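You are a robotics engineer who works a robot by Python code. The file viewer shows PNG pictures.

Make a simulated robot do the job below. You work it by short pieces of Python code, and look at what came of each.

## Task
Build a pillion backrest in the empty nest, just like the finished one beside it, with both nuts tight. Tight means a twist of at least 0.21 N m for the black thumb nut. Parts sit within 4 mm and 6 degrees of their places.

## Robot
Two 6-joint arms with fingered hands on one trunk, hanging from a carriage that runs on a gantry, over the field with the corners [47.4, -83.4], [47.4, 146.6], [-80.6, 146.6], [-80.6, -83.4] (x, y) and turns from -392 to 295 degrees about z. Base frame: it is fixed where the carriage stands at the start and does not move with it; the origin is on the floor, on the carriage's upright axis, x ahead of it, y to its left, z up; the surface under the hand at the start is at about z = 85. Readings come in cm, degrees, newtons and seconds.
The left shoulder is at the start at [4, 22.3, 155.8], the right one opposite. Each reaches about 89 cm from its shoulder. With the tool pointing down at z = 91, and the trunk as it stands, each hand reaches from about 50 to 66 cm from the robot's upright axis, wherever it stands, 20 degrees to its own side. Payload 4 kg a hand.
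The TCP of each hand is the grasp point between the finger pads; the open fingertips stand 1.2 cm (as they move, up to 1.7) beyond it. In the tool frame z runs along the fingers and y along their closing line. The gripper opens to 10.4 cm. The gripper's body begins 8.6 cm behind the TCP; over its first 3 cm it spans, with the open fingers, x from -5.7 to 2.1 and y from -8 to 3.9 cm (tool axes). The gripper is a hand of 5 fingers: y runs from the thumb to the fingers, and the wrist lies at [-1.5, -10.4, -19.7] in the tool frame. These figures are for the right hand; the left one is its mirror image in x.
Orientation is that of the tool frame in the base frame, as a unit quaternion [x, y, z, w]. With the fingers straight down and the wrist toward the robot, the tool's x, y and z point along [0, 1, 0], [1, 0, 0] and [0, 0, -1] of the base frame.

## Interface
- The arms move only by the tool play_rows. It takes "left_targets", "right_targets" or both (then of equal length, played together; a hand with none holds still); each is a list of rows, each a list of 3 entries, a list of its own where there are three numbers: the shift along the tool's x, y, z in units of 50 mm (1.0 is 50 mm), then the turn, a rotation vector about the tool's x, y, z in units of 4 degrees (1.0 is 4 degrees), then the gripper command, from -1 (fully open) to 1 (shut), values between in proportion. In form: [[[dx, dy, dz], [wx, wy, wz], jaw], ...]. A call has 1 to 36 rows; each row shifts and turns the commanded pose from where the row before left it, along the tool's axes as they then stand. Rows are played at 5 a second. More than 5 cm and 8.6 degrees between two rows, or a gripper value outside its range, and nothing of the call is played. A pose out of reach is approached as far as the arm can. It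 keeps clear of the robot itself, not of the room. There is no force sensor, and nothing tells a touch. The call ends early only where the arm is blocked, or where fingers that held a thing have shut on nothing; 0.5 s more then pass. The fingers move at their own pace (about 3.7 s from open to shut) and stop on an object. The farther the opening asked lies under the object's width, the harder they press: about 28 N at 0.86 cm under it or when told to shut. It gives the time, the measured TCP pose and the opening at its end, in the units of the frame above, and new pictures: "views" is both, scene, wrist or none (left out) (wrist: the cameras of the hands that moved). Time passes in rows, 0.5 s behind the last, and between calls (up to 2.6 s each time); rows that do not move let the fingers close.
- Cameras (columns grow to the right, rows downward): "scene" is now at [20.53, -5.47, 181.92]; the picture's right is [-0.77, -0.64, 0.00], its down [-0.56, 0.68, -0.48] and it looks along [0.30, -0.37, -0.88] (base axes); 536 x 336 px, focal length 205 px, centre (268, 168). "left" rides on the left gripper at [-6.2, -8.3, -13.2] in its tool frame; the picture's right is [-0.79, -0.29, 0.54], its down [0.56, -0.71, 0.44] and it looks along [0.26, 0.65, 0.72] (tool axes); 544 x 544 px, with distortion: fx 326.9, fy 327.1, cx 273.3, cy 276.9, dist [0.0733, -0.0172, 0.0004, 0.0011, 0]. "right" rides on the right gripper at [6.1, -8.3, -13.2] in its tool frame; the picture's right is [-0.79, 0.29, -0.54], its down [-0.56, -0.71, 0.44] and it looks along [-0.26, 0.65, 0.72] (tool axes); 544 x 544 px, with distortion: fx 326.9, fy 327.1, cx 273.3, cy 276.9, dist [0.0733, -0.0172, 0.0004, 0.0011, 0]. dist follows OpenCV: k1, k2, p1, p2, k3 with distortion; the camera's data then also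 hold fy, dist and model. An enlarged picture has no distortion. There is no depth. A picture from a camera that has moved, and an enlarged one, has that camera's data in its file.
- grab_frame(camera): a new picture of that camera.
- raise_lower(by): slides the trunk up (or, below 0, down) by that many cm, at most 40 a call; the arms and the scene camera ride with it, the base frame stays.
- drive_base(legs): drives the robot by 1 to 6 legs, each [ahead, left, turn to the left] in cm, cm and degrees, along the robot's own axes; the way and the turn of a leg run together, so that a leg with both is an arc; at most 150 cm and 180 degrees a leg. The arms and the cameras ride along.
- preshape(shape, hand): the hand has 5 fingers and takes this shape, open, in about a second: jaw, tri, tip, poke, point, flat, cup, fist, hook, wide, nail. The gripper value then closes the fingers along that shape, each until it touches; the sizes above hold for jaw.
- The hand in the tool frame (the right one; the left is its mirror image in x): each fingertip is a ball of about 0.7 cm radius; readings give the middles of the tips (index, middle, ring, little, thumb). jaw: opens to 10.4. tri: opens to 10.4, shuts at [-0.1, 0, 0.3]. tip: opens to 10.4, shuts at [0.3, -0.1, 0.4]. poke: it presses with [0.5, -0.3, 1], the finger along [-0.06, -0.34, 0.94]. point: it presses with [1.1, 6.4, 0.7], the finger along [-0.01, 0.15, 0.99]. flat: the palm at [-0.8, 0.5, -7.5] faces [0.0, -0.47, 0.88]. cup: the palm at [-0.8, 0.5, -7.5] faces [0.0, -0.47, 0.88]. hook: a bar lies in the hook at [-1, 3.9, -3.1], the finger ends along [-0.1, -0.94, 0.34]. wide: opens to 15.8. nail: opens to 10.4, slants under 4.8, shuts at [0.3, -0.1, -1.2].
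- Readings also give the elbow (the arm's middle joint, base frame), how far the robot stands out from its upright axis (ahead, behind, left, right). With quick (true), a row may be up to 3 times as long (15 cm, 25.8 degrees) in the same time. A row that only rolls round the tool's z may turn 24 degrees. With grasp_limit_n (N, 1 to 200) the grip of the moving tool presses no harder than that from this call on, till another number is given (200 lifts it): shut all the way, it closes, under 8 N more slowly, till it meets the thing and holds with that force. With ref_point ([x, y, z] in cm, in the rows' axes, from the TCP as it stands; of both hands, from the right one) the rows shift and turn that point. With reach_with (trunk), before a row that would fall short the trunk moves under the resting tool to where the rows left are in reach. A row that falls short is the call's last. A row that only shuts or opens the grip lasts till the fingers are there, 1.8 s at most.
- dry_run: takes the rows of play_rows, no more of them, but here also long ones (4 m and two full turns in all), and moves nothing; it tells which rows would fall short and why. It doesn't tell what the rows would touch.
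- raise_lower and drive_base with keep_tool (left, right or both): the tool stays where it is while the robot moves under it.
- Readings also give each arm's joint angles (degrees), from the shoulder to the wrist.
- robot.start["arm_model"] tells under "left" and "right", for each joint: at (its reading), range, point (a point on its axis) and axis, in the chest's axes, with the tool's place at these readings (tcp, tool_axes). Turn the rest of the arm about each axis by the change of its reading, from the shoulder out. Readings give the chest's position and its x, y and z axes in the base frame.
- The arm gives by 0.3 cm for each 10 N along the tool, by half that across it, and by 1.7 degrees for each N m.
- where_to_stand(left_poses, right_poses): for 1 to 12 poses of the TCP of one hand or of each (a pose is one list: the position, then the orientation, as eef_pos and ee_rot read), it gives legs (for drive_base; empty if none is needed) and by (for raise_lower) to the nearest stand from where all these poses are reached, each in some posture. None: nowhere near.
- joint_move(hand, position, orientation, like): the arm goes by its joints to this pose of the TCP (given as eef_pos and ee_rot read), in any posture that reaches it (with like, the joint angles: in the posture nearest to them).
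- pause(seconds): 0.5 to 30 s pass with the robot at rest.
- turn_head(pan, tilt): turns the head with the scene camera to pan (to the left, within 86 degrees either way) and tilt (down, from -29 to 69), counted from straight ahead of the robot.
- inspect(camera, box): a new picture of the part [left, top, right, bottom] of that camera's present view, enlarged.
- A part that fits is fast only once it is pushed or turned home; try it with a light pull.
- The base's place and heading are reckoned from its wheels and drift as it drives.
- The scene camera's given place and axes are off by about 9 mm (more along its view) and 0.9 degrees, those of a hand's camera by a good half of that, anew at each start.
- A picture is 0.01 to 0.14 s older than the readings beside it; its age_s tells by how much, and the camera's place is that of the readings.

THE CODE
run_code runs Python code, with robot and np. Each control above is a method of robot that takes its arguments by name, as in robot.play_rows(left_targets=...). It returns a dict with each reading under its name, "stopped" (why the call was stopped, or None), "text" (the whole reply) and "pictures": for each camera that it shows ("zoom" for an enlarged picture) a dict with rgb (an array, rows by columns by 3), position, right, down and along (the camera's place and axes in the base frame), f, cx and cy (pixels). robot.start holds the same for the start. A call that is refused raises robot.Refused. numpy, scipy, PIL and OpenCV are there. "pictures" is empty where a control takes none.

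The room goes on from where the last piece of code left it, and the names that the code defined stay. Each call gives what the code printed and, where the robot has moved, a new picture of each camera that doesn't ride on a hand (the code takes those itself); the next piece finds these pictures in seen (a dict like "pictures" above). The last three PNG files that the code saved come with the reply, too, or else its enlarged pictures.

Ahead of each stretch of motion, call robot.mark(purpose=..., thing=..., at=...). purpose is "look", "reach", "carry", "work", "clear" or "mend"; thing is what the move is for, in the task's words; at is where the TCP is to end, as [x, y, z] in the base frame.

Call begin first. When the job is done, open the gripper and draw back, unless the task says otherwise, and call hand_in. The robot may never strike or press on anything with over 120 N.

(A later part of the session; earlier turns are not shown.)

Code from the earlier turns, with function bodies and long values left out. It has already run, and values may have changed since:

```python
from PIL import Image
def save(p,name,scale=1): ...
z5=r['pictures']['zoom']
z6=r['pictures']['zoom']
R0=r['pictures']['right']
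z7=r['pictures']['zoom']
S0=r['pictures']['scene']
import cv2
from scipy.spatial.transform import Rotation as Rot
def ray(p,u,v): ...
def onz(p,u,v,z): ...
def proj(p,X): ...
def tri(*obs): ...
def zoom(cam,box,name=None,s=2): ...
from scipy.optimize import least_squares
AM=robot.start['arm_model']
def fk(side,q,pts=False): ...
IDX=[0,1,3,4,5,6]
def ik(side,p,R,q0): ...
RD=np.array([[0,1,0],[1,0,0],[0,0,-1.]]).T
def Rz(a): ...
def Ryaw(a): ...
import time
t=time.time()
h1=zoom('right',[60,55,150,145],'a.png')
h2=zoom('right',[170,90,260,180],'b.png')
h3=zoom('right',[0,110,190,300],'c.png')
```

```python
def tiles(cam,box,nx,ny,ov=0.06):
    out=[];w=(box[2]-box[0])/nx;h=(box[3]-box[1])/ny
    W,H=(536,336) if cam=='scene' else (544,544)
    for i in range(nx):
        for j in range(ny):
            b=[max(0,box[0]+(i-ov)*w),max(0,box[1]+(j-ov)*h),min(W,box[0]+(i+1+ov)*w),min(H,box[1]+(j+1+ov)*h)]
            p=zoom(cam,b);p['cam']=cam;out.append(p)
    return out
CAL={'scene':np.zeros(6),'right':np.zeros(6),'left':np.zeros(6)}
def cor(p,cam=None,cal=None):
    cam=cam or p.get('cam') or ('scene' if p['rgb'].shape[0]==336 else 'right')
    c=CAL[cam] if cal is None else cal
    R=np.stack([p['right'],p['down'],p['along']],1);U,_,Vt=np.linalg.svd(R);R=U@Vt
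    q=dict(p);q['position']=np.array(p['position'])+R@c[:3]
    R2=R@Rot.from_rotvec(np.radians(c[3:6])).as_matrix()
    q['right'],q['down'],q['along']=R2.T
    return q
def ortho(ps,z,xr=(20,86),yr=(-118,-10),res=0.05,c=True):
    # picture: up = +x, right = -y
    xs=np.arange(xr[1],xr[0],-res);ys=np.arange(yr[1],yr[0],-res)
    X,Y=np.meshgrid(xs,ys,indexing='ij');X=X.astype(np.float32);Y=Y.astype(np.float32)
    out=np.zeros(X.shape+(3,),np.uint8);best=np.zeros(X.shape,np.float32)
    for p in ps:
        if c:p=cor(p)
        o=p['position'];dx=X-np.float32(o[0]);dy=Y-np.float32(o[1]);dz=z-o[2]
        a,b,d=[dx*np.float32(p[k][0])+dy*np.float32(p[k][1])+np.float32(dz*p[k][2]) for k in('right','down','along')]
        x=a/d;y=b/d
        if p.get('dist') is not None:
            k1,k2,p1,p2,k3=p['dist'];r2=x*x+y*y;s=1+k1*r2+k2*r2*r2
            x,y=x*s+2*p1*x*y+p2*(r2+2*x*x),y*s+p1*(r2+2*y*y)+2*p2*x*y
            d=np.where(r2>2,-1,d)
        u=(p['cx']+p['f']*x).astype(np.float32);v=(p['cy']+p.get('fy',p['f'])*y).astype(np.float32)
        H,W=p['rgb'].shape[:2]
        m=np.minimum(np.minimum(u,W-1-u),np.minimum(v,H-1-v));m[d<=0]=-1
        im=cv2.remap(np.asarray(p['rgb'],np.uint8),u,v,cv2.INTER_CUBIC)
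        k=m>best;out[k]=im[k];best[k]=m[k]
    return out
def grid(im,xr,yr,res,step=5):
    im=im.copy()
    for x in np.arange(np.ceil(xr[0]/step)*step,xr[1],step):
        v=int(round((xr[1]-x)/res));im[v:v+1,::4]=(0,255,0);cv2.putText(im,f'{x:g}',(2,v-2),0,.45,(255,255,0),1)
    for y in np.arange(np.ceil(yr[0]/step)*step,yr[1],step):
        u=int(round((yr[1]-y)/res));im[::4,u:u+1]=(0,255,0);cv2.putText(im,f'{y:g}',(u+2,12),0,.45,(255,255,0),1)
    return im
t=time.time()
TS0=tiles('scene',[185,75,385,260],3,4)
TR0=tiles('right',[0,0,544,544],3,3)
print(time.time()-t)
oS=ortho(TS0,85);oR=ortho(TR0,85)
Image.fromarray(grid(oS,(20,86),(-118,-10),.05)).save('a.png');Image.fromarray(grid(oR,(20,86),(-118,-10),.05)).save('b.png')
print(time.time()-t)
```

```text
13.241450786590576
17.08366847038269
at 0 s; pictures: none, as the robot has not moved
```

View /workdir/runs/start0/a.png

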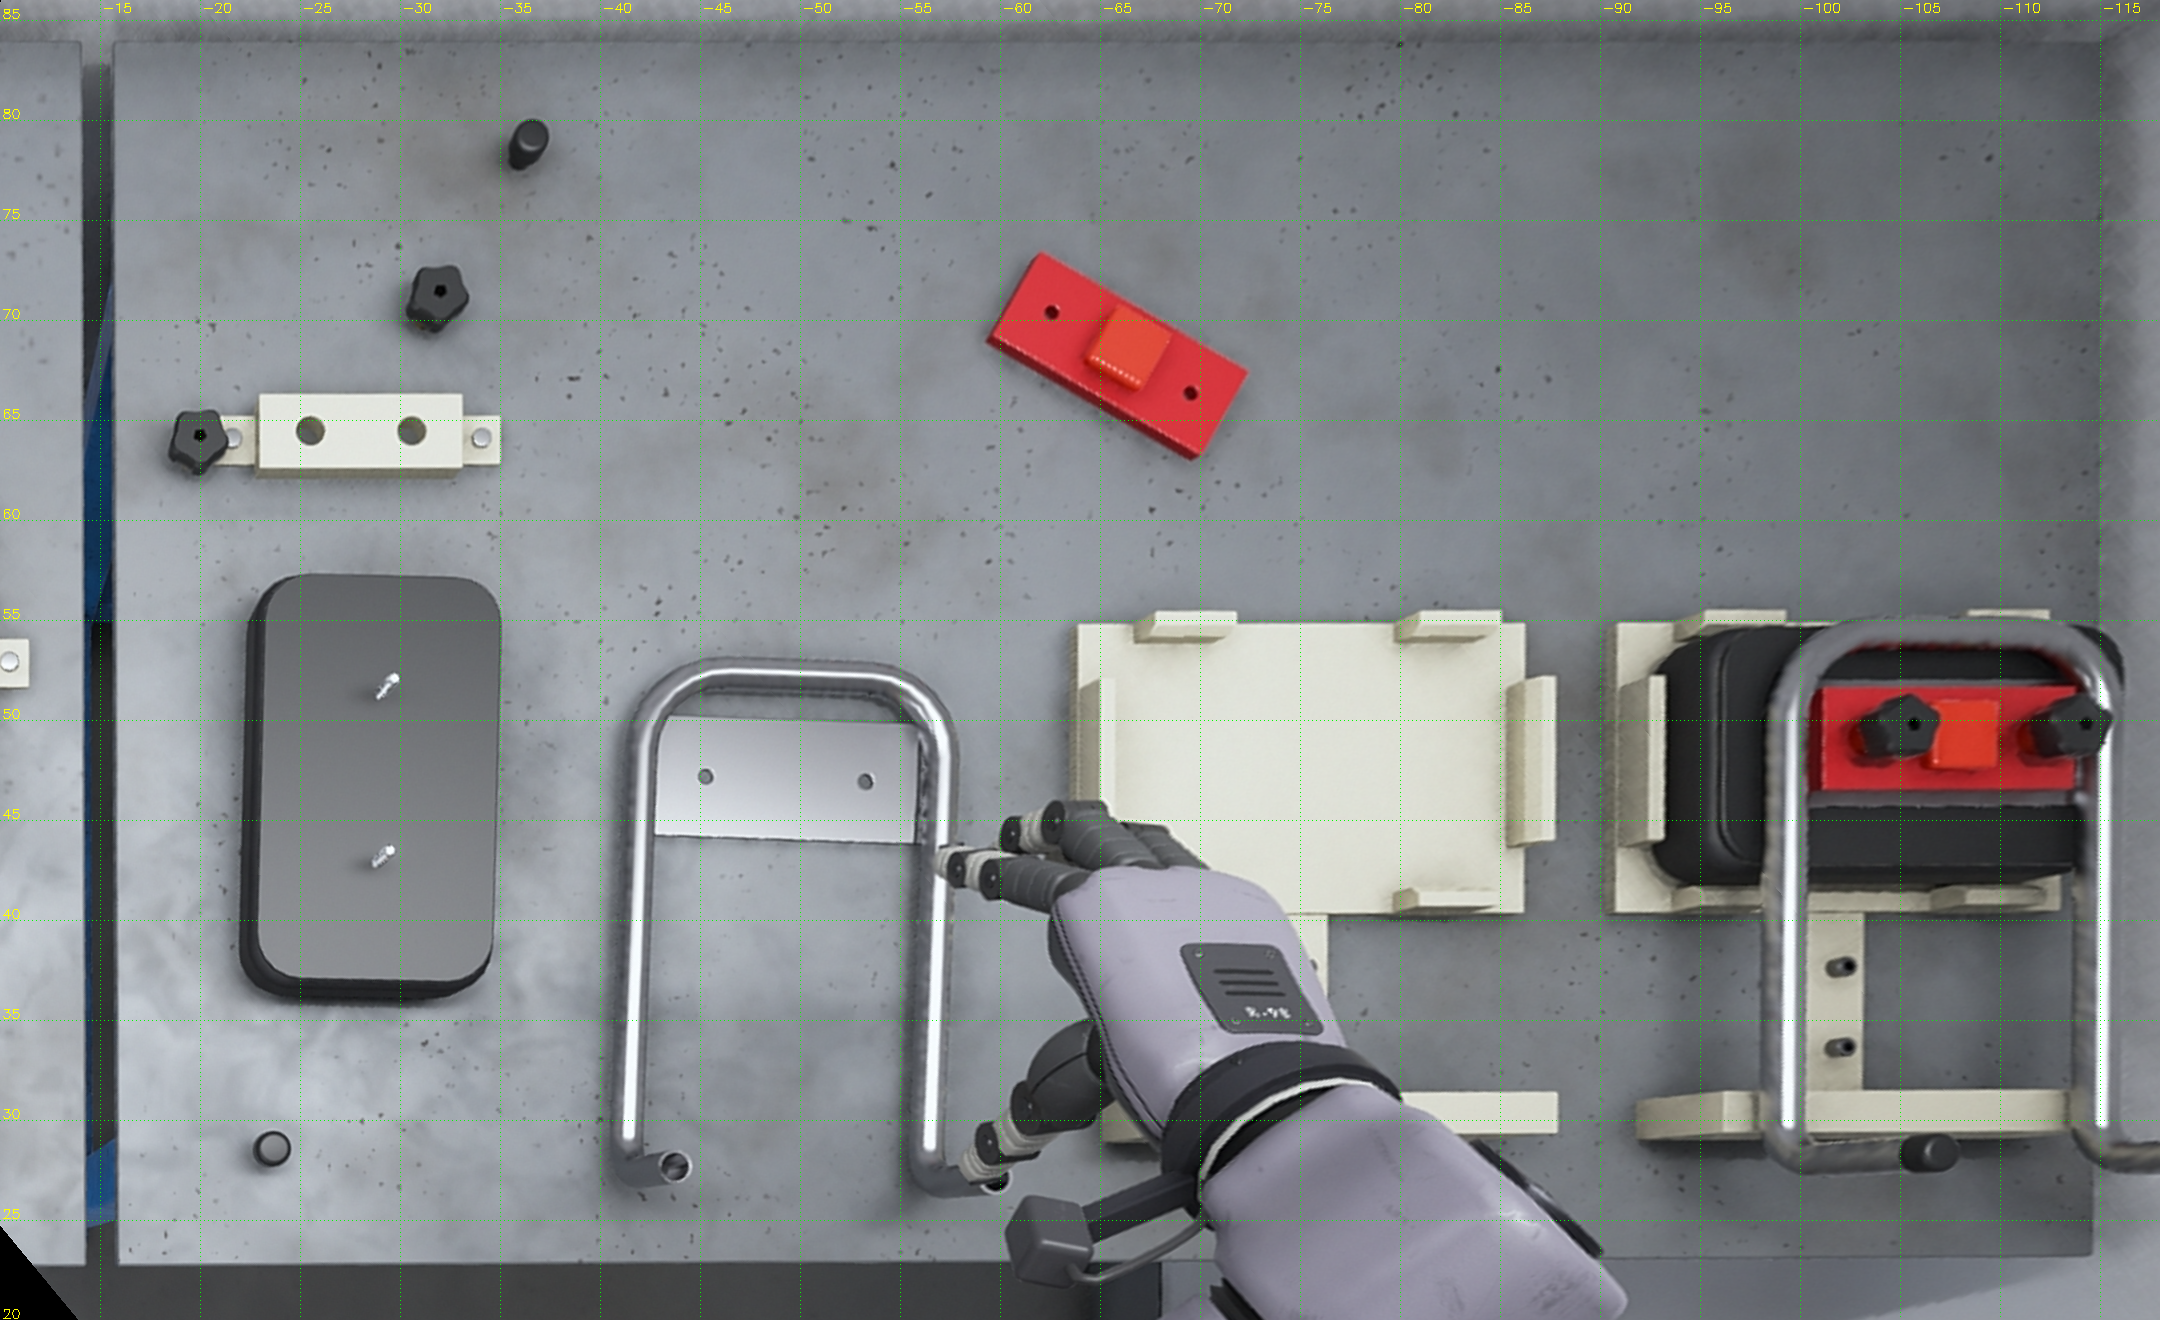

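View /workdir/runs/start0/b.png

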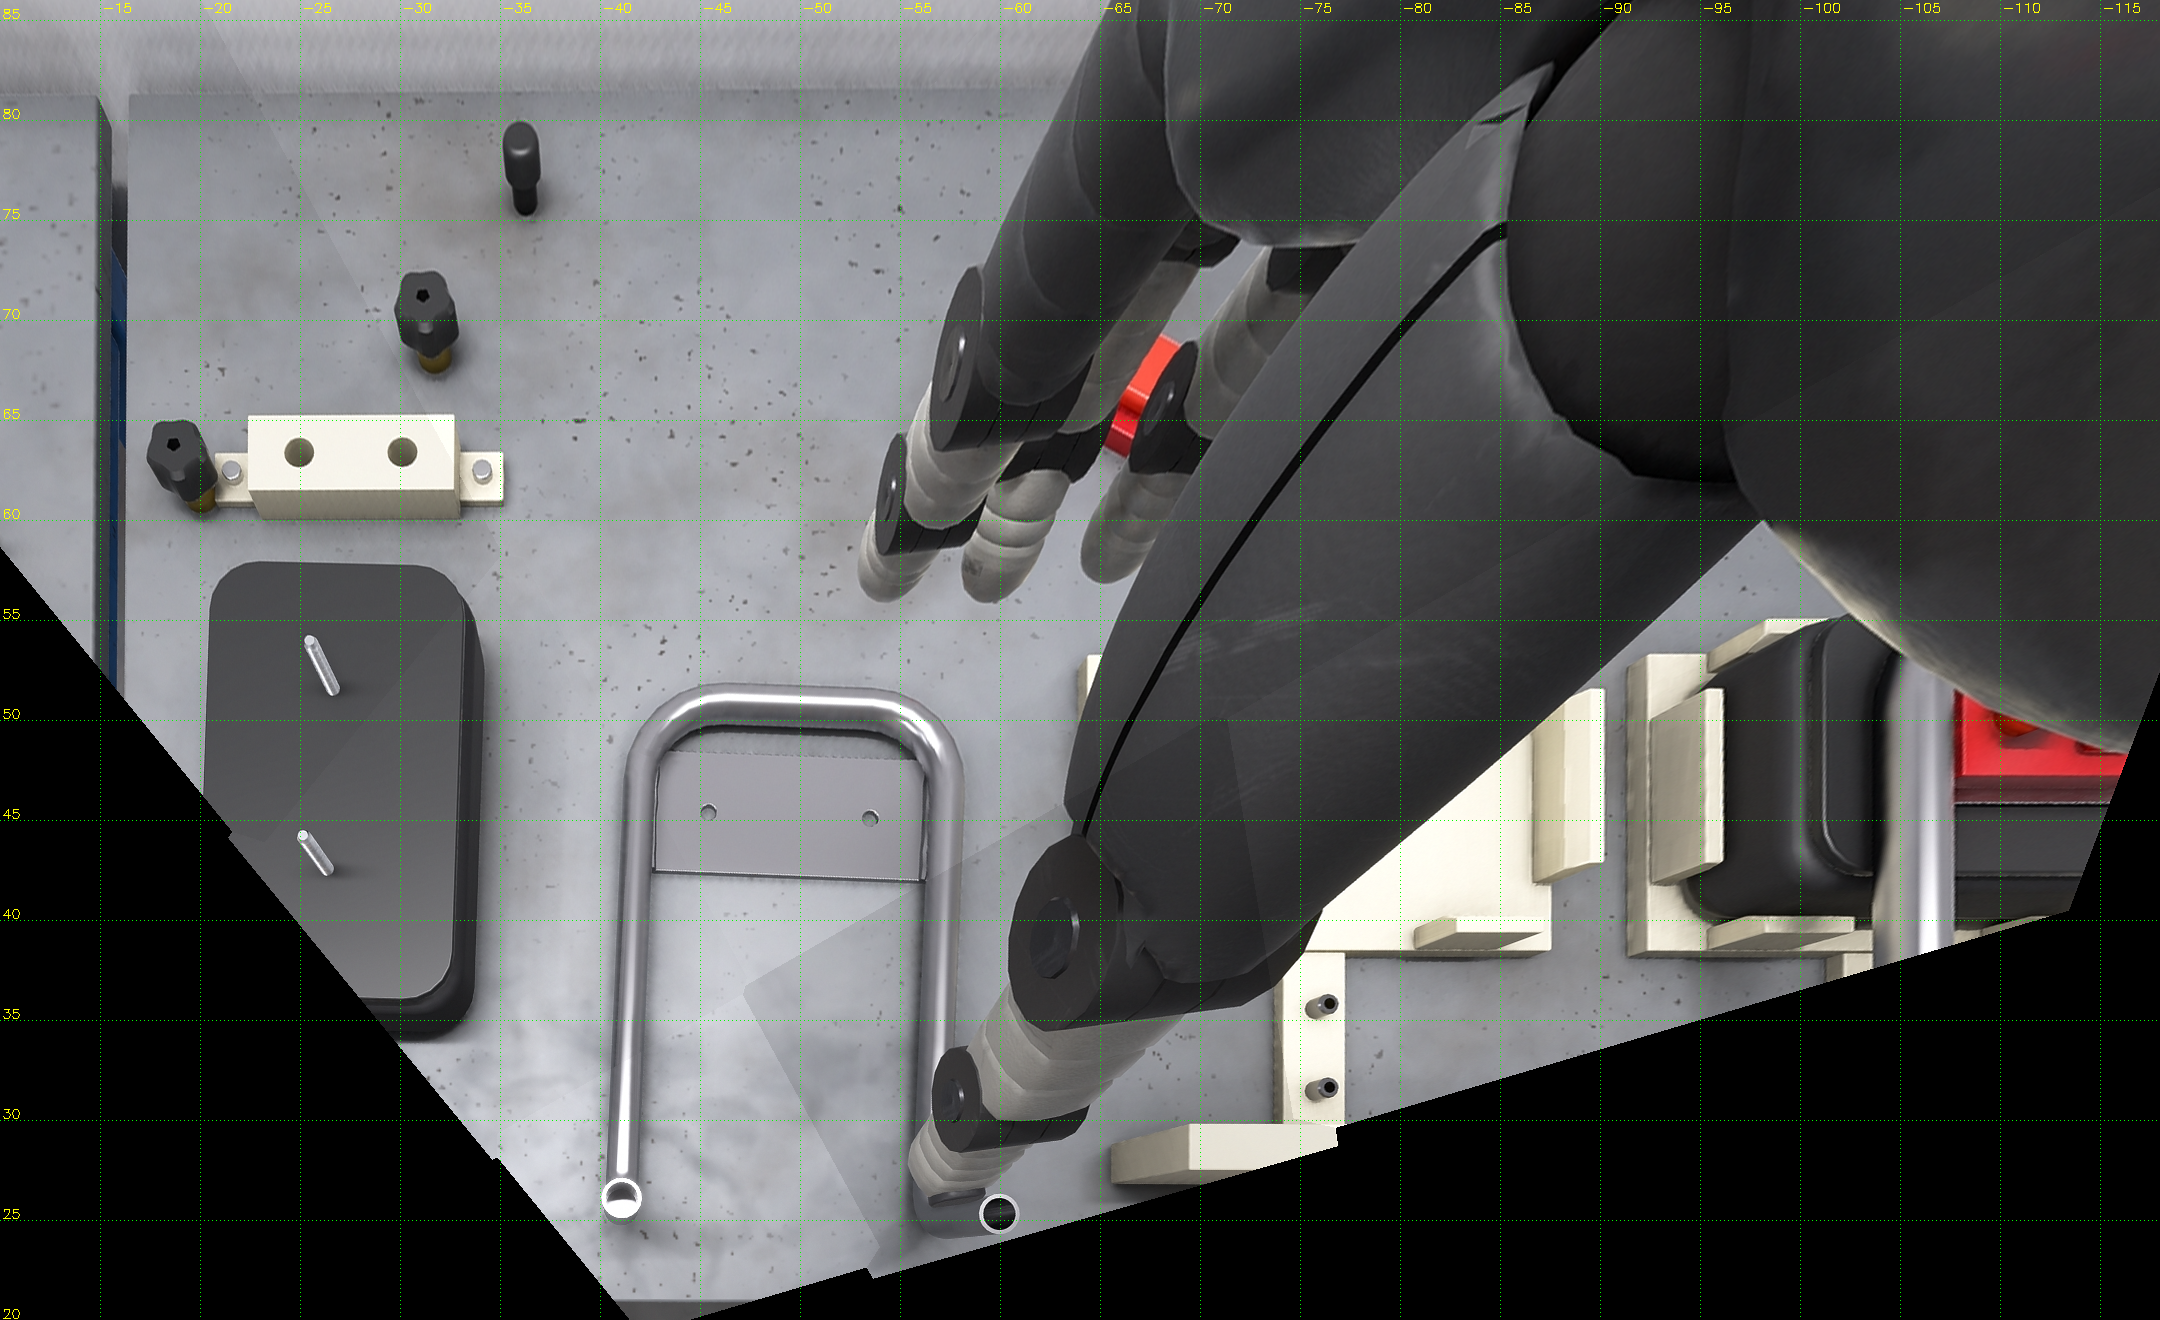

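```python
XR=(22,84);YR=(-115,-16);RES=0.05
ZT=85.0
def hp(im):
    g=cv2.cvtColor(im,cv2.COLOR_RGB2GRAY).astype(np.float32)
    a=cv2.GaussianBlur(g,(0,0),1.6);b=cv2.GaussianBlur(g,(0,0),7)
    return (a-b)/(b+10),g
def camxy(p,X):
    X=np.atleast_2d(X)-p['position'];d=X@p['along'];return np.stack([X@p['right']/d,X@p['down']/d],1)
MASTER=ortho(TS0,85,XR,YR,RES);MH,MG=hp(MASTER);Mcam=cor(TS0[0])
HW=30
FE=[]
for v in range(HW+2,MH.shape[0]-HW-2,36):
    for u in range(HW+2,MH.shape[1]-HW-2,36):
        w=MH[v-HW:v+HW+1,u-HW:u+HW+1];c=MASTER[v-HW:v+HW+1,u-HW:u+HW+1].astype(float)
        sm=cv2.GaussianBlur(c,(0,0),3)
        if w.max()<.05 and w.min()<-.045 and (sm[...,2]-sm[...,0]).min()>-4 and sm.min()>70: FE.append((u,v))
FE=np.array(FE);FP=np.stack([XR[1]-FE[:,1]*RES,YR[1]-FE[:,0]*RES],1);FP0=FP.copy()
print(len(FE))
ST=[dict(cam='scene',p={k:TS0[0][k] for k in('position','right','down','along')},ids=np.arange(len(FE)),xy=camxy(Mcam,np.c_[FP,np.full(len(FP),85.)]),ep=0)]
def match(ps,S=60,thr=.7):
    o=ortho(ps,ZT,XR,YR,RES);H,G=hp(o);H=np.pad(H,S+HW+60);G=np.pad(G,S+HW+60);off=S+HW+60;ids=[];P=[]
    for i,(u,v) in enumerate(FE):
        uu=int(round((YR[1]-FP[i,1])/RES))+off;vv=int(round((XR[1]-FP[i,0])/RES))+off
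        if G[vv-HW:vv+HW,uu-HW:uu+HW].min()<5: continue
        T=MH[v-HW:v+HW+1,u-HW:u+HW+1]
        c=cv2.matchTemplate(H[vv-HW-S:vv+HW+S+1,uu-HW-S:uu+HW+S+1],T,cv2.TM_CCOEFF_NORMED)
        _,mx,_,(a,b)=cv2.minMaxLoc(c)
        if mx<thr or a in(0,2*S) or b in(0,2*S):continue
        da=.5*(c[b,a-1]-c[b,a+1])/(c[b,a-1]-2*mx+c[b,a+1]);db=.5*(c[b-1,a]-c[b+1,a])/(c[b-1,a]-2*mx+c[b+1,a])
        ids.append(i);P.append([XR[1]-(vv-off+b-S+db)*RES,YR[1]-(uu-off+a-S+da)*RES,ZT])
    return np.array(ids,int),np.array(P)
EP=0
def addst(ps,S=60,thr=.7):
    ids,P=match(ps,S,thr)
    if len(ids)<4: print('few',len(ids));return
    d=P[:,:2]-FP[ids];print(ps[0]['cam'],len(ids),'matches; shift',np.median(d,0),'spread',d.std(0))
    ST.append(dict(cam=ps[0]['cam'],p={k:ps[0][k] for k in('position','right','down','along')},ids=ids,xy=camxy(cor(ps[0]),P),ep=EP))
addst(TR0)
```

```text
603
right 201 matches; shift [-2.09 -0.3 ] spread [0.49 0.47]
at 0 s; pictures: none, as the robot has not moved
```

```python
def pose(r,side='right'): return np.array(r[side+'_eef_pos'],float),Rot.from_quat(r[side+'_ee_rot']).as_matrix()
def draw(p,pts,name,s=2,rad=None,lines=(),c=True):
    q=cor(p) if c else p
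    im=cv2.resize(np.asarray(p['rgb'],np.uint8),None,fx=s,fy=s,interpolation=cv2.INTER_CUBIC)
    for X in pts:
        uv=(proj(q,X)[0]+.5)*s-.5
        if np.abs(uv).max()>1e4: continue
        cv2.drawMarker(im,(int(round(uv[0])),int(round(uv[1]))),(0,255,0),cv2.MARKER_CROSS,12,1)
    for L in lines:
        uv=(proj(q,L)+.5)*s-.5
        cv2.polylines(im,[np.round(np.clip(uv,-1e4,1e4)*8).astype(np.int32)],False,(0,255,0),1,cv2.LINE_AA,3)
    Image.fromarray(im).save(name)
def ball(p,X,r):
    o=cor(p)['position'];d=X-o;L=np.linalg.norm(d);d/=L;a=np.cross(d,[0,0,1.]);a/=np.linalg.norm(a);b=np.cross(d,a)
    t=np.linspace(0,2*np.pi,40);return X+r*(np.outer(np.cos(t),a)+np.outer(np.sin(t),b))
r0=robot.start;P,Rm=pose(r0);print(r0['right_eef_pos'],r0['right_ee_rot'])
tips=np.array(r0['right_fingertips'])@Rm.T+P
f1=zoom('right',[268,225,368,325]);draw(f1,tips,'c1.png',lines=[ball(f1,t,.7) for t in tips])
f2=zoom('right',[190,440,290,540]);draw(f2,tips,'c2.png',lines=[ball(f2,t,.7) for t in tips])
f3=zoom('scene',[285,148,345,188]);draw(f3,tips,'c3.png',lines=[ball(f3,t,.7) for t in tips])
```

```text
[30.91, -46.84, 106.51] [0.707, 0.707, 0.001, 0.0]
at 0 s; pictures: c1.png, c2.png, c3.png
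```

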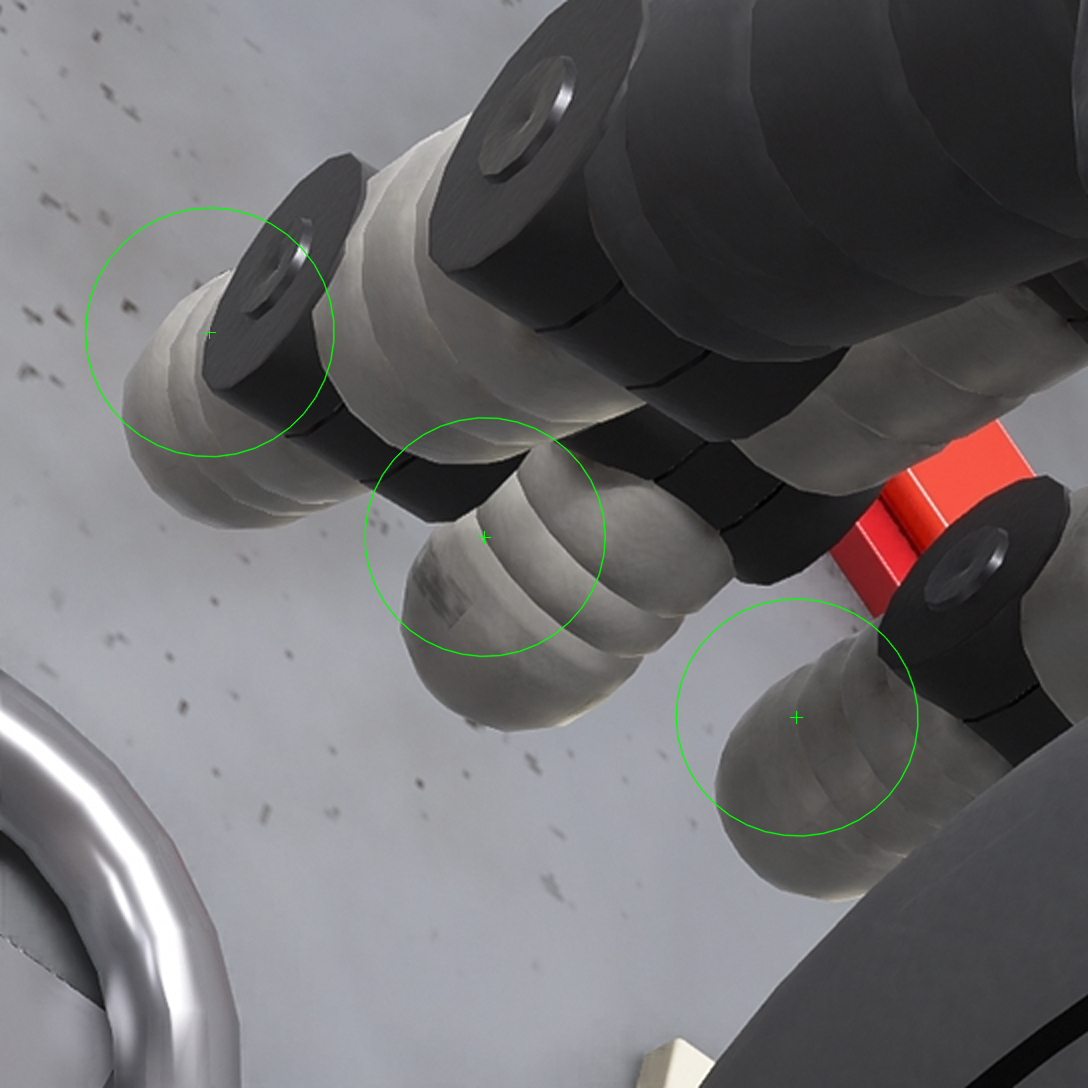

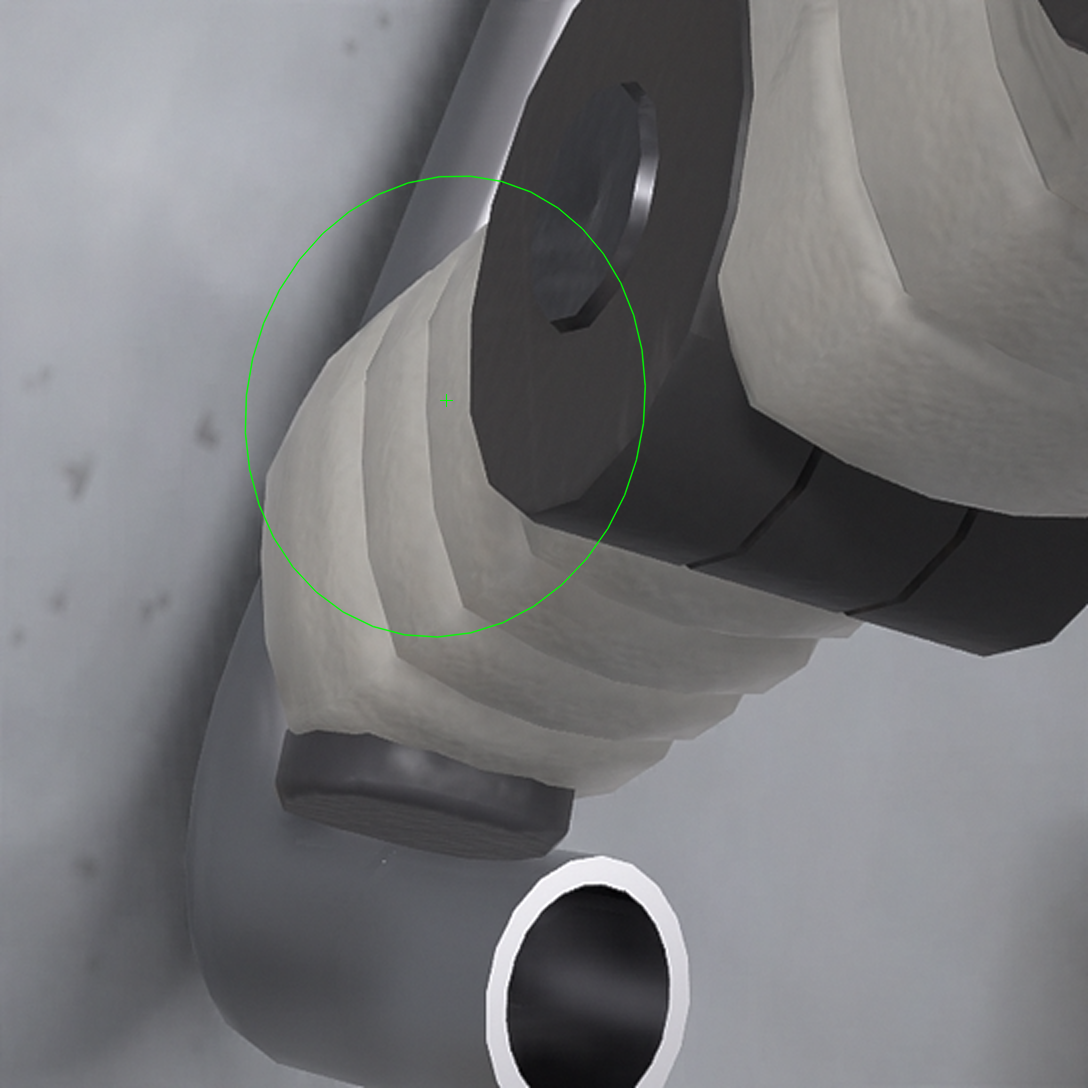

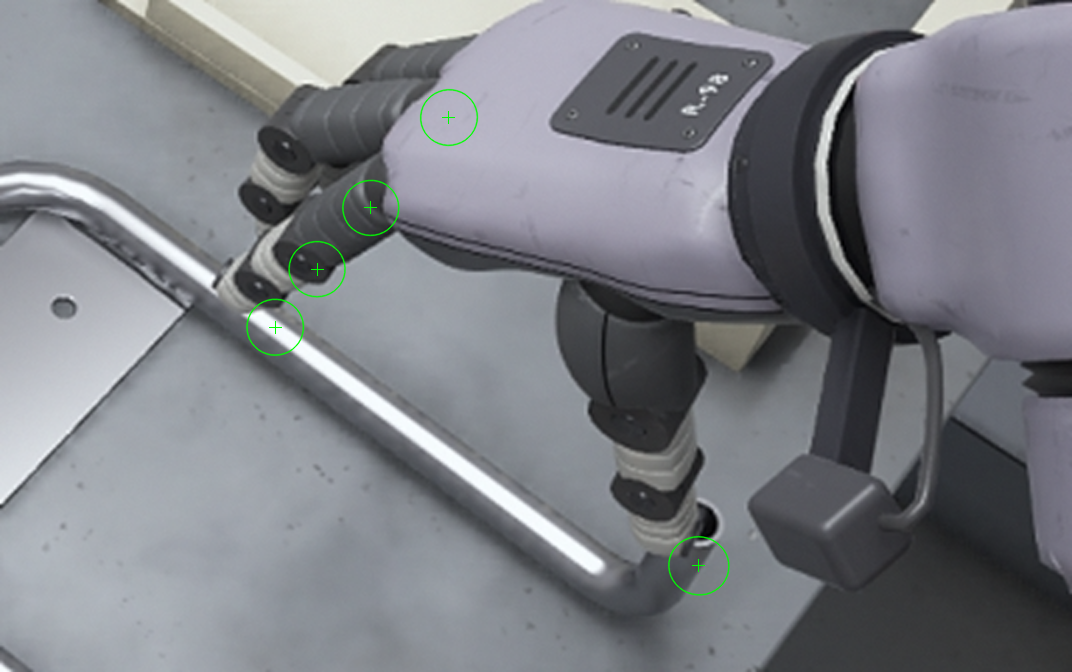

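```python
KN=[]  # known points: (picture, u, v, X, sigma)
for p,u,v,i,sg in [(f1,240,410,0,.1),(f1,517,615,1,.1),(f1,830,785,2,.1),(f2,480,555,4,.15),(f3,247,285,0,.2),(f3,668,522,4,.2)]:
    KN.append((p,u/2-.25,v/2-.25,tips[i].copy(),sg))
DR={0:np.zeros(3)}  # drift per epoch (dx,dy,dyaw about (50,-55))
def drift(X,d,inv=False):
    c=np.array([50,-55.]);a=np.radians(d[2]);R=np.array([[np.cos(a),-np.sin(a)],[np.sin(a),np.cos(a)]]);X=np.array(X,float)
    if inv: X[...,:2]=(X[...,:2]-c-d[:2])@R+c
    else: X[...,:2]=(X[...,:2]-c)@R.T+c+d[:2]
    return X
def ba(zs=.3,verbose=True):
    global ZT,FP
    n=len(ST);eps=sorted(set(s['ep'] for s in ST)-{EP})
    def unpack(x):
        cal={'scene':x[0:6],'right':x[6:12]};z=x[12];sn=x[13:13+6*n].reshape(n,6);dr={EP:np.zeros(3)}
        for j,e in enumerate(eps): dr[e]=x[13+6*n+3*j:16+6*n+3*j]
        return cal,z,sn,dr
    def pts(x):
        cal,z,sn,dr=unpack(x);L=[];S=np.zeros((len(FE),2));Wt=np.zeros(len(FE))
        for s,e in zip(ST,sn):
            q=cor(s['p'],s['cam'],cal[s['cam']]+e)
            d=s['xy'][:,:1]*q['right']+s['xy'][:,1:]*q['down']+q['along']
            X=drift((q['position']+d*((z-q['position'][2])/d[:,2:]))[:,:2],dr[s['ep']])
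            w=s.setdefault('w',np.ones(len(X)))
            L.append(X);np.add.at(S,s['ids'],X*w[:,None]);np.add.at(Wt,s['ids'],w)
        return L,S/np.maximum(Wt,1e-9)[:,None]
    def f(x):
        cal,z,sn,dr=unpack(x);L,M=pts(x)
        r=[(((X-M[s['ids']])*np.sqrt(s['w'])[:,None])/.03).ravel() for s,X in zip(ST,L)]
        for p,u,v,X,sg in KN:
            cam='scene' if p['rgb'].shape[0]==336 else 'right'
            o,d=ray(cor(p,cam,cal[cam]),u,v);r.append(np.cross(d,X-o)/sg)
        r+= [cal['scene']/[.6,.6,.9,.6,.6,.6],cal['right']/[.35,.35,.5,.35,.35,.35],[(z-85)/zs],(sn/[.025,.025,.025,.04,.04,.04]).ravel()]
        r+=[dr[e]/[2,2,2.] for e in eps]
        return np.concatenate(r)
    x=np.r_[CAL['scene'],CAL['right'],ZT,np.zeros(6*n+3*len(eps))]
    for it in range(4):
        s_=least_squares(f,x,max_nfev=6);x=s_.x;L,M=pts(x)
        for k,(s,X) in enumerate(zip(ST,L)):
            e=np.linalg.norm(X-M[s['ids']],axis=1);s['e']=e
            if k: s['w']=1/(1+(e/.06)**2)**2
    cal,z,sn,dr=unpack(x);CAL['scene']=cal['scene'].copy();CAL['right']=cal['right'].copy();ZT=z;FP=M;DR.clear();DR.update(dr)
    for s,e in zip(ST,sn): s['sn']=e
    sd=np.sqrt(np.diag(np.linalg.inv(s_.jac.T@s_.jac)))
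    if verbose:
        print('scene',CAL['scene'],'sd',sd[:6]);print('right',CAL['right'],'sd',sd[6:12]);print('z %.2f sd %.2f'%(z,sd[12]),'drift',dr)
        print('med err',np.round([np.median(s['e']) for s in ST],3).tolist(),'max station',np.abs(sn).max(0))
ba()
ST.pop();addst(TR0,S=12);ba()
```

```text
scene [-0.58  0.8  -0.17 -0.14  0.85 -0.08] sd [0.27 0.15 0.57 0.08 0.15 0.23]
right [-0.06 -0.28  0.25  0.4  -0.28  0.18] sd [0.06 0.08 0.18 0.15 0.13 0.19]
z 85.17 sd 0.24 drift {0: array([0., 0., 0.])}
med err [0.0, 0.007] max station [0.   0.   0.   0.01 0.01 0.  ]
right 190 matches; shift [ 0.   -0.01] spread [0.01 0.03]
scene [-0.61  0.8  -0.18 -0.13  0.86 -0.09] sd [0.27 0.15 0.57 0.08 0.15 0.23]
right [-0.06 -0.29  0.25  0.4  -0.29  0.17] sd [0.06 0.08 0.18 0.15 0.13 0.19]
z 85.16 sd 0.24 drift {0: array([0., 0., 0.])}
med err [0.0, 0.006] max station [0.   0.   0.   0.01 0.01 0.  ]
at 0 s; pictures: none, as the robot has not moved
```

```python
def T(*obs,s=2): return tri(*[(cor(p),(u+.5)/s-.5,(v+.5)/s-.5) for p,u,v in obs])
def Z(p,u,v,z,s=2): return onz(cor(p),(u+.5)/s-.5,(v+.5)/s-.5,z)
print('stud1 top',T((z5,666,572),(h3,553,236)))
print('stud2 top',T((z7,135,551),(h3,203,468)))
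print('stud1 base',T((z5,670,597),(h3,533,326)))
print('stud2 base',T((z7,136,570),(h3,198,562)))
print('hole a',T((z7,270,299),(R0,413,580)))
print('hole b',T((z7,362,204),(R0,515,651)))
print('tube end a',T((z7,547,537),(R0,113,873)))
print('plug1',T((z5,328,112),(h2,838,433)))
print('nut1',T((z5,375,273),(h2,348,430)))
print('nut2',T((z5,291,567),(h1,434,344)))
print('block hole',T((z5,466,386),(h3,953,184)))
def oshow(ps,z,xr,yr,res,name,step=1):
    im=grid(ortho(ps,z,xr,yr,res),xr,yr,res,step);Image.fromarray(im).save(name)
oshow(TS0,89.2,(32,60),(-42,-14),.025,'o1.png',2)
oshow(TR0,89.2,(32,60),(-42,-14),.025,'o2.png',2)
oshow(TS0,85.7,(24,58),(-116,-60),.035,'o3.png',2)
```

```text
stud1 top (array([ 48.58, -27.8 ,  91.49]), [0.0, 0.0])
stud2 top (array([ 40.66, -27.59,  91.52]), [0.03, 0.03])
stud1 base (array([ 48.55, -27.77,  89.12]), [0.06, 0.06])
stud2 base (array([ 40.61, -27.54,  89.09]), [0.05, 0.05])
hole a (array([ 45.59, -44.84,  85.48]), [0.03, 0.03])
hole b (array([ 45.24, -52.74,  85.59]), [0.03, 0.03])
tube end a (array([ 25.82, -40.57,  92.03]), [0.02, 0.02])
plug1 (array([ 75.92, -35.62,  87.28]), [0.03, 0.03])
nut1 (array([ 68.57, -31.18,  87.33]), [0.01, 0.01])
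nut2 (array([ 61.66, -19.44,  87.29]), [0.02, 0.02])
block hole (array([ 62.18, -29.97,  86.55]), [0.0, 0.0])
at 0 s; pictures: o1.png, o2.png, o3.png
```

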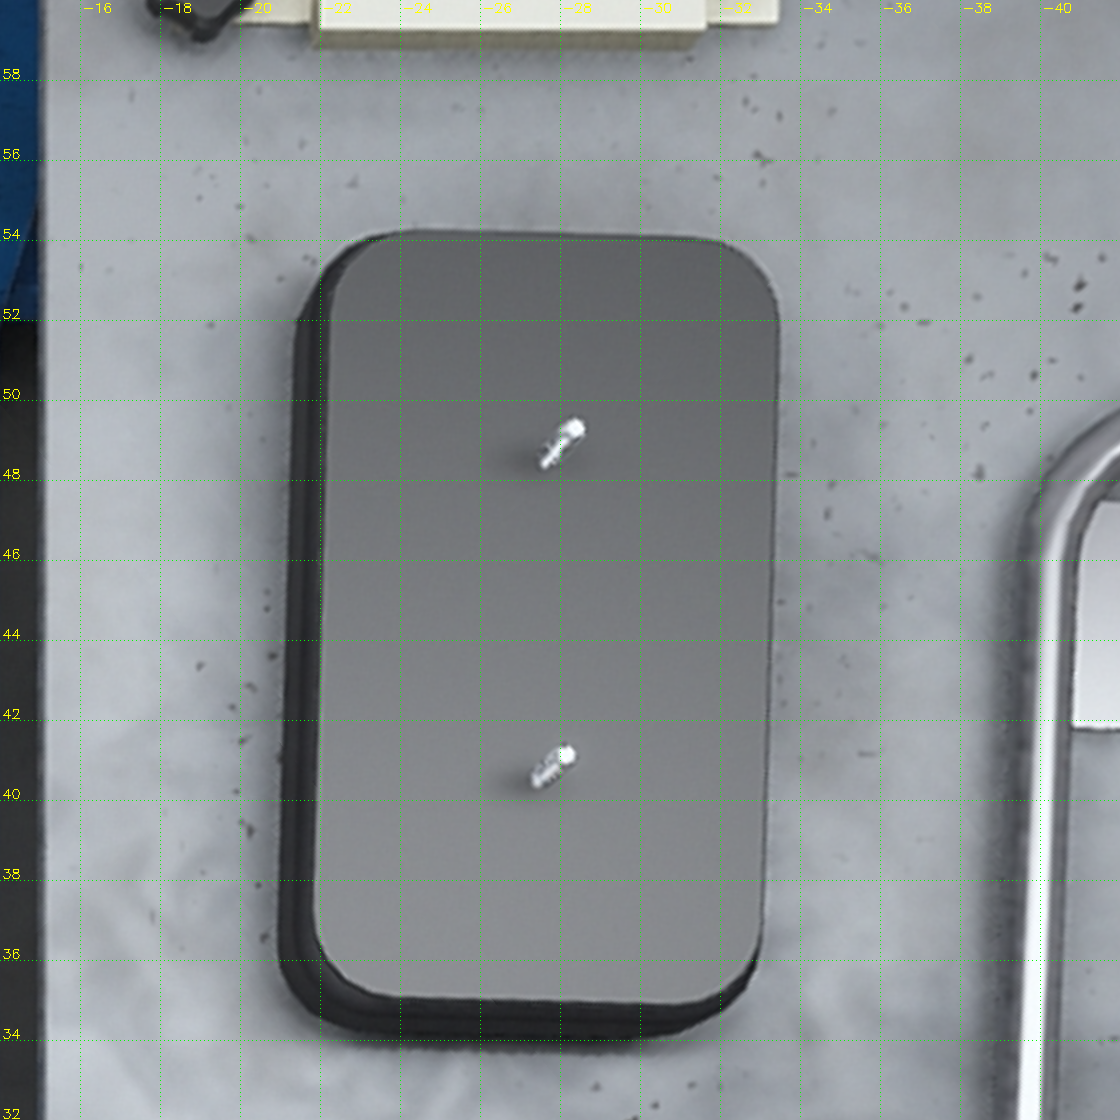

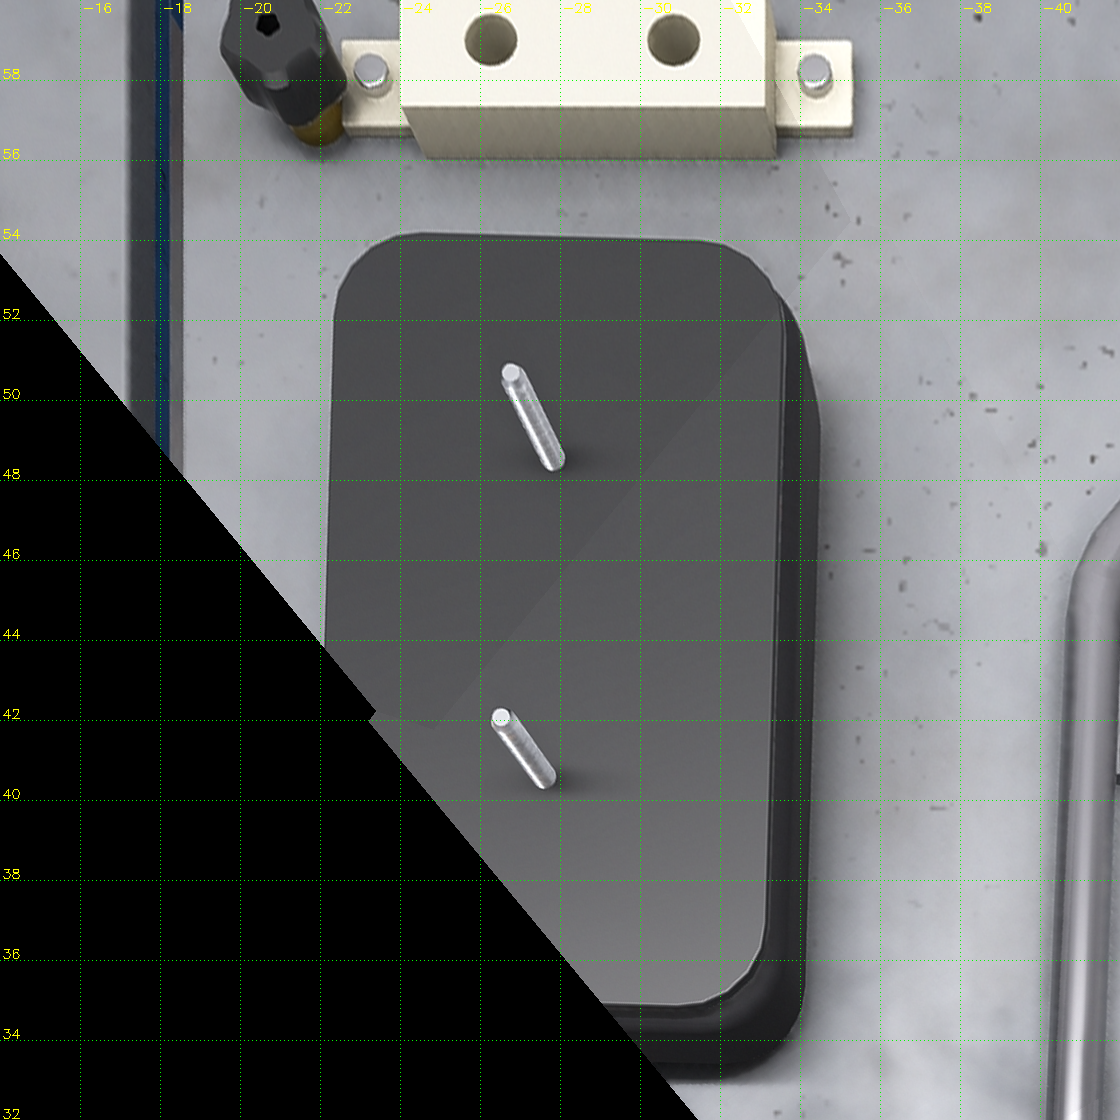

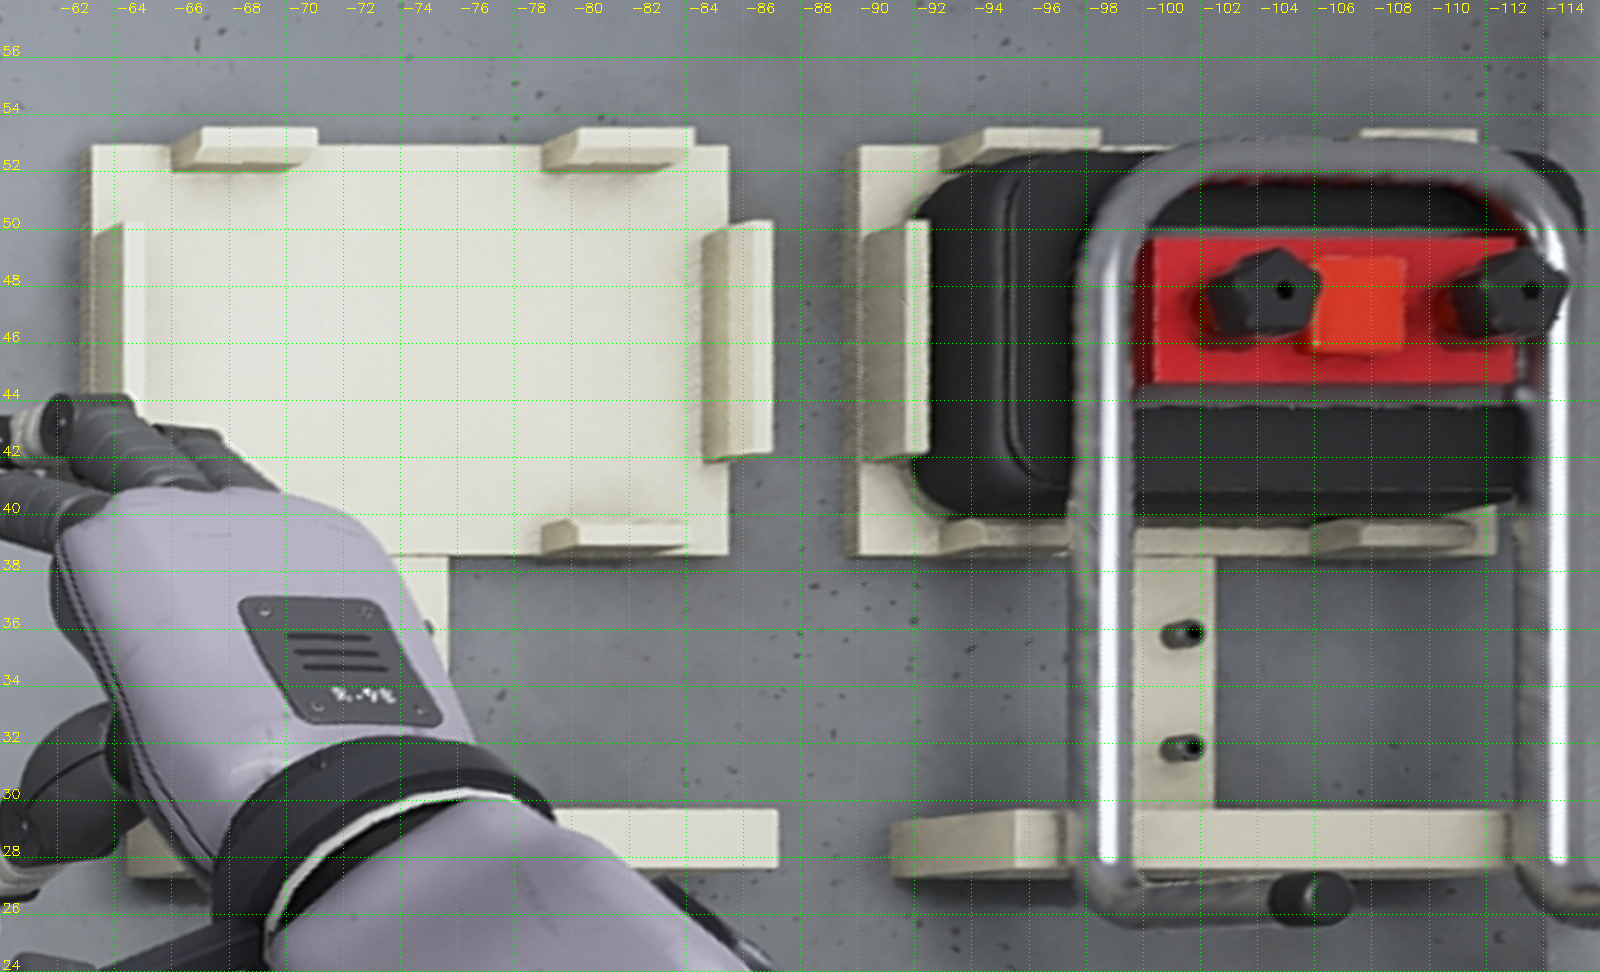

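```python
L0=robot.grab_frame(camera='left')['pictures']['left'];L0['cam']='left';save(L0,'a.png',1.6)
oshow(TS0,85.9,(22,54),(-62,-36),.03,'o1.png',2)
oshow(TR0,85.9,(22,54),(-62,-36),.03,'o2.png',2)
def ikm(side,p,R):
    best=[]
    for q0 in ([0,30,0,90,0,-40,0],[0,10,0,80,90,40,0],[0,10,0,80,-90,40,0],[0,10,0,80,90,-40,0],[0,10,0,80,-90,-40,0],[0,10,0,80,0,40,90]):
        q,e,m=ik(side,np.array(p,float),R,q0)
        if e<.1 and not any(np.abs(q-b[0]).max()<3 for b in best): best.append((q,round(m,1)))
    return best
for dz in (-70,-62,-55):
  for dx in (32,38.5,45,52):
    print(dz,dx,[(q.round(0),m,fk('right',q,True)[1][3].round(0)) for q,m in ikm('right',[dx,-7.5,dz],Ryaw(90))][:2])
print(ikm('right',[44.6,-27.7,-68.5],Ryaw(88)));print(ikm('right',[45.8,-25.8,-67.7],Ryaw(0)))
```

```text
-70 32 [(array([ -1., -11.,   0.,  72.,  27., -73., -99.]), np.float64(11.6), array([  6., -15., -34.])), (array([  -0.,    0.,    0.,   57., -138.,   64.,   69.]), np.float64(23.3), array([  7., -22., -34.]))]
-70 38.5 [(array([ 11., -10.,   0.,  58.,  29., -70., -99.]), np.float64(13.0), array([ 13., -16., -33.])), (array([  12.,    0.,    0.,   41., -137.,   62.,   66.]), np.float64(23.2), array([ 14., -22., -33.]))]
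-70 45 [(array([  30.,   -8.,    0.,   29.,   35.,  -61., -104.]), np.float64(14.6), array([ 23., -17., -28.]))]
-70 52 []
-62 32 [(array([ -7., -15.,   0.,  92.,  22., -87., -93.]), np.float64(8.0), array([  3., -13., -33.])), (array([  -6.,    1.,    0.,   80., -141.,   77.,   80.]), np.float64(22.9), array([  4., -23., -35.]))]
-62 38.5 [(array([  4., -13.,   0.,  81.,  24., -85., -91.]), np.float64(10.2), array([ 10., -15., -33.])), (array([   5.,    1.,    0.,   68., -141.,   77.,   79.]), np.float64(22.9), array([ 10., -23., -34.]))]
-62 45 [(array([ 16., -11.,   0.,  66.,  27., -81., -91.]), np.float64(12.2), array([ 16., -16., -32.])), (array([  18.,    1.,    0.,   51., -141.,   73.,   76.]), np.float64(23.5), array([ 17., -23., -32.]))]
-62 52 [(array([ 35.,  -9.,   0.,  37.,  31., -71., -95.]), np.float64(14.2), array([ 26., -17., -26.])), (array([  39.,    0.,    0.,   15., -137.,   62.,   66.]), np.float64(13.1), array([ 28., -22., -25.]))]
-55 32 [(array([ -8., -19.,   0., 106.,  18., -99., -90.]), np.float64(4.0), array([  3., -11., -33.])), (array([  -7.,    1.,    0.,   95., -142.,   88.,   88.]), np.float64(22.1), array([  3., -23., -35.]))]
-55 38.5 [(array([  3., -16.,   0.,  95.,  21., -97., -86.]), np.float64(7.3), array([  9., -13., -33.])), (array([   3.,    1.,    0.,   83., -142.,   87.,   88.]), np.float64(21.9), array([  9., -23., -34.]))]
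-55 45 [(array([ 14., -13.,   0.,  82.,  24., -94., -85.]), np.float64(10.1), array([ 15., -15., -32.])), (array([  15.,    1.,    0.,   69., -142.,   85.,   86.]), np.float64(21.9), array([ 16., -23., -33.]))]
-55 52 [(array([ 28., -10.,   0.,  62.,  28., -87., -86.]), np.float64(12.6), array([ 22., -16., -29.])), (array([  29.,    1.,    0.,   47., -142.,   79.,   81.]), np.float64(22.3), array([ 23., -23., -29.]))]
[(array([  29.33,   10.55,    0.  ,   31.38,   49.18,  -72.26, -114.01]), np.float64(29.4))]
[(array([  0.64,  -1.49,   0.  ,  68.78,  -2.24, -32.44,   1.01]), np.float64(21.5)), (array([   0.9 ,   12.74,    0.  ,   64.52, -158.73,   29.43,  168.86]), np.float64(3.1))]
at 0 s; pictures: a.png, o1.png, o2.png
```

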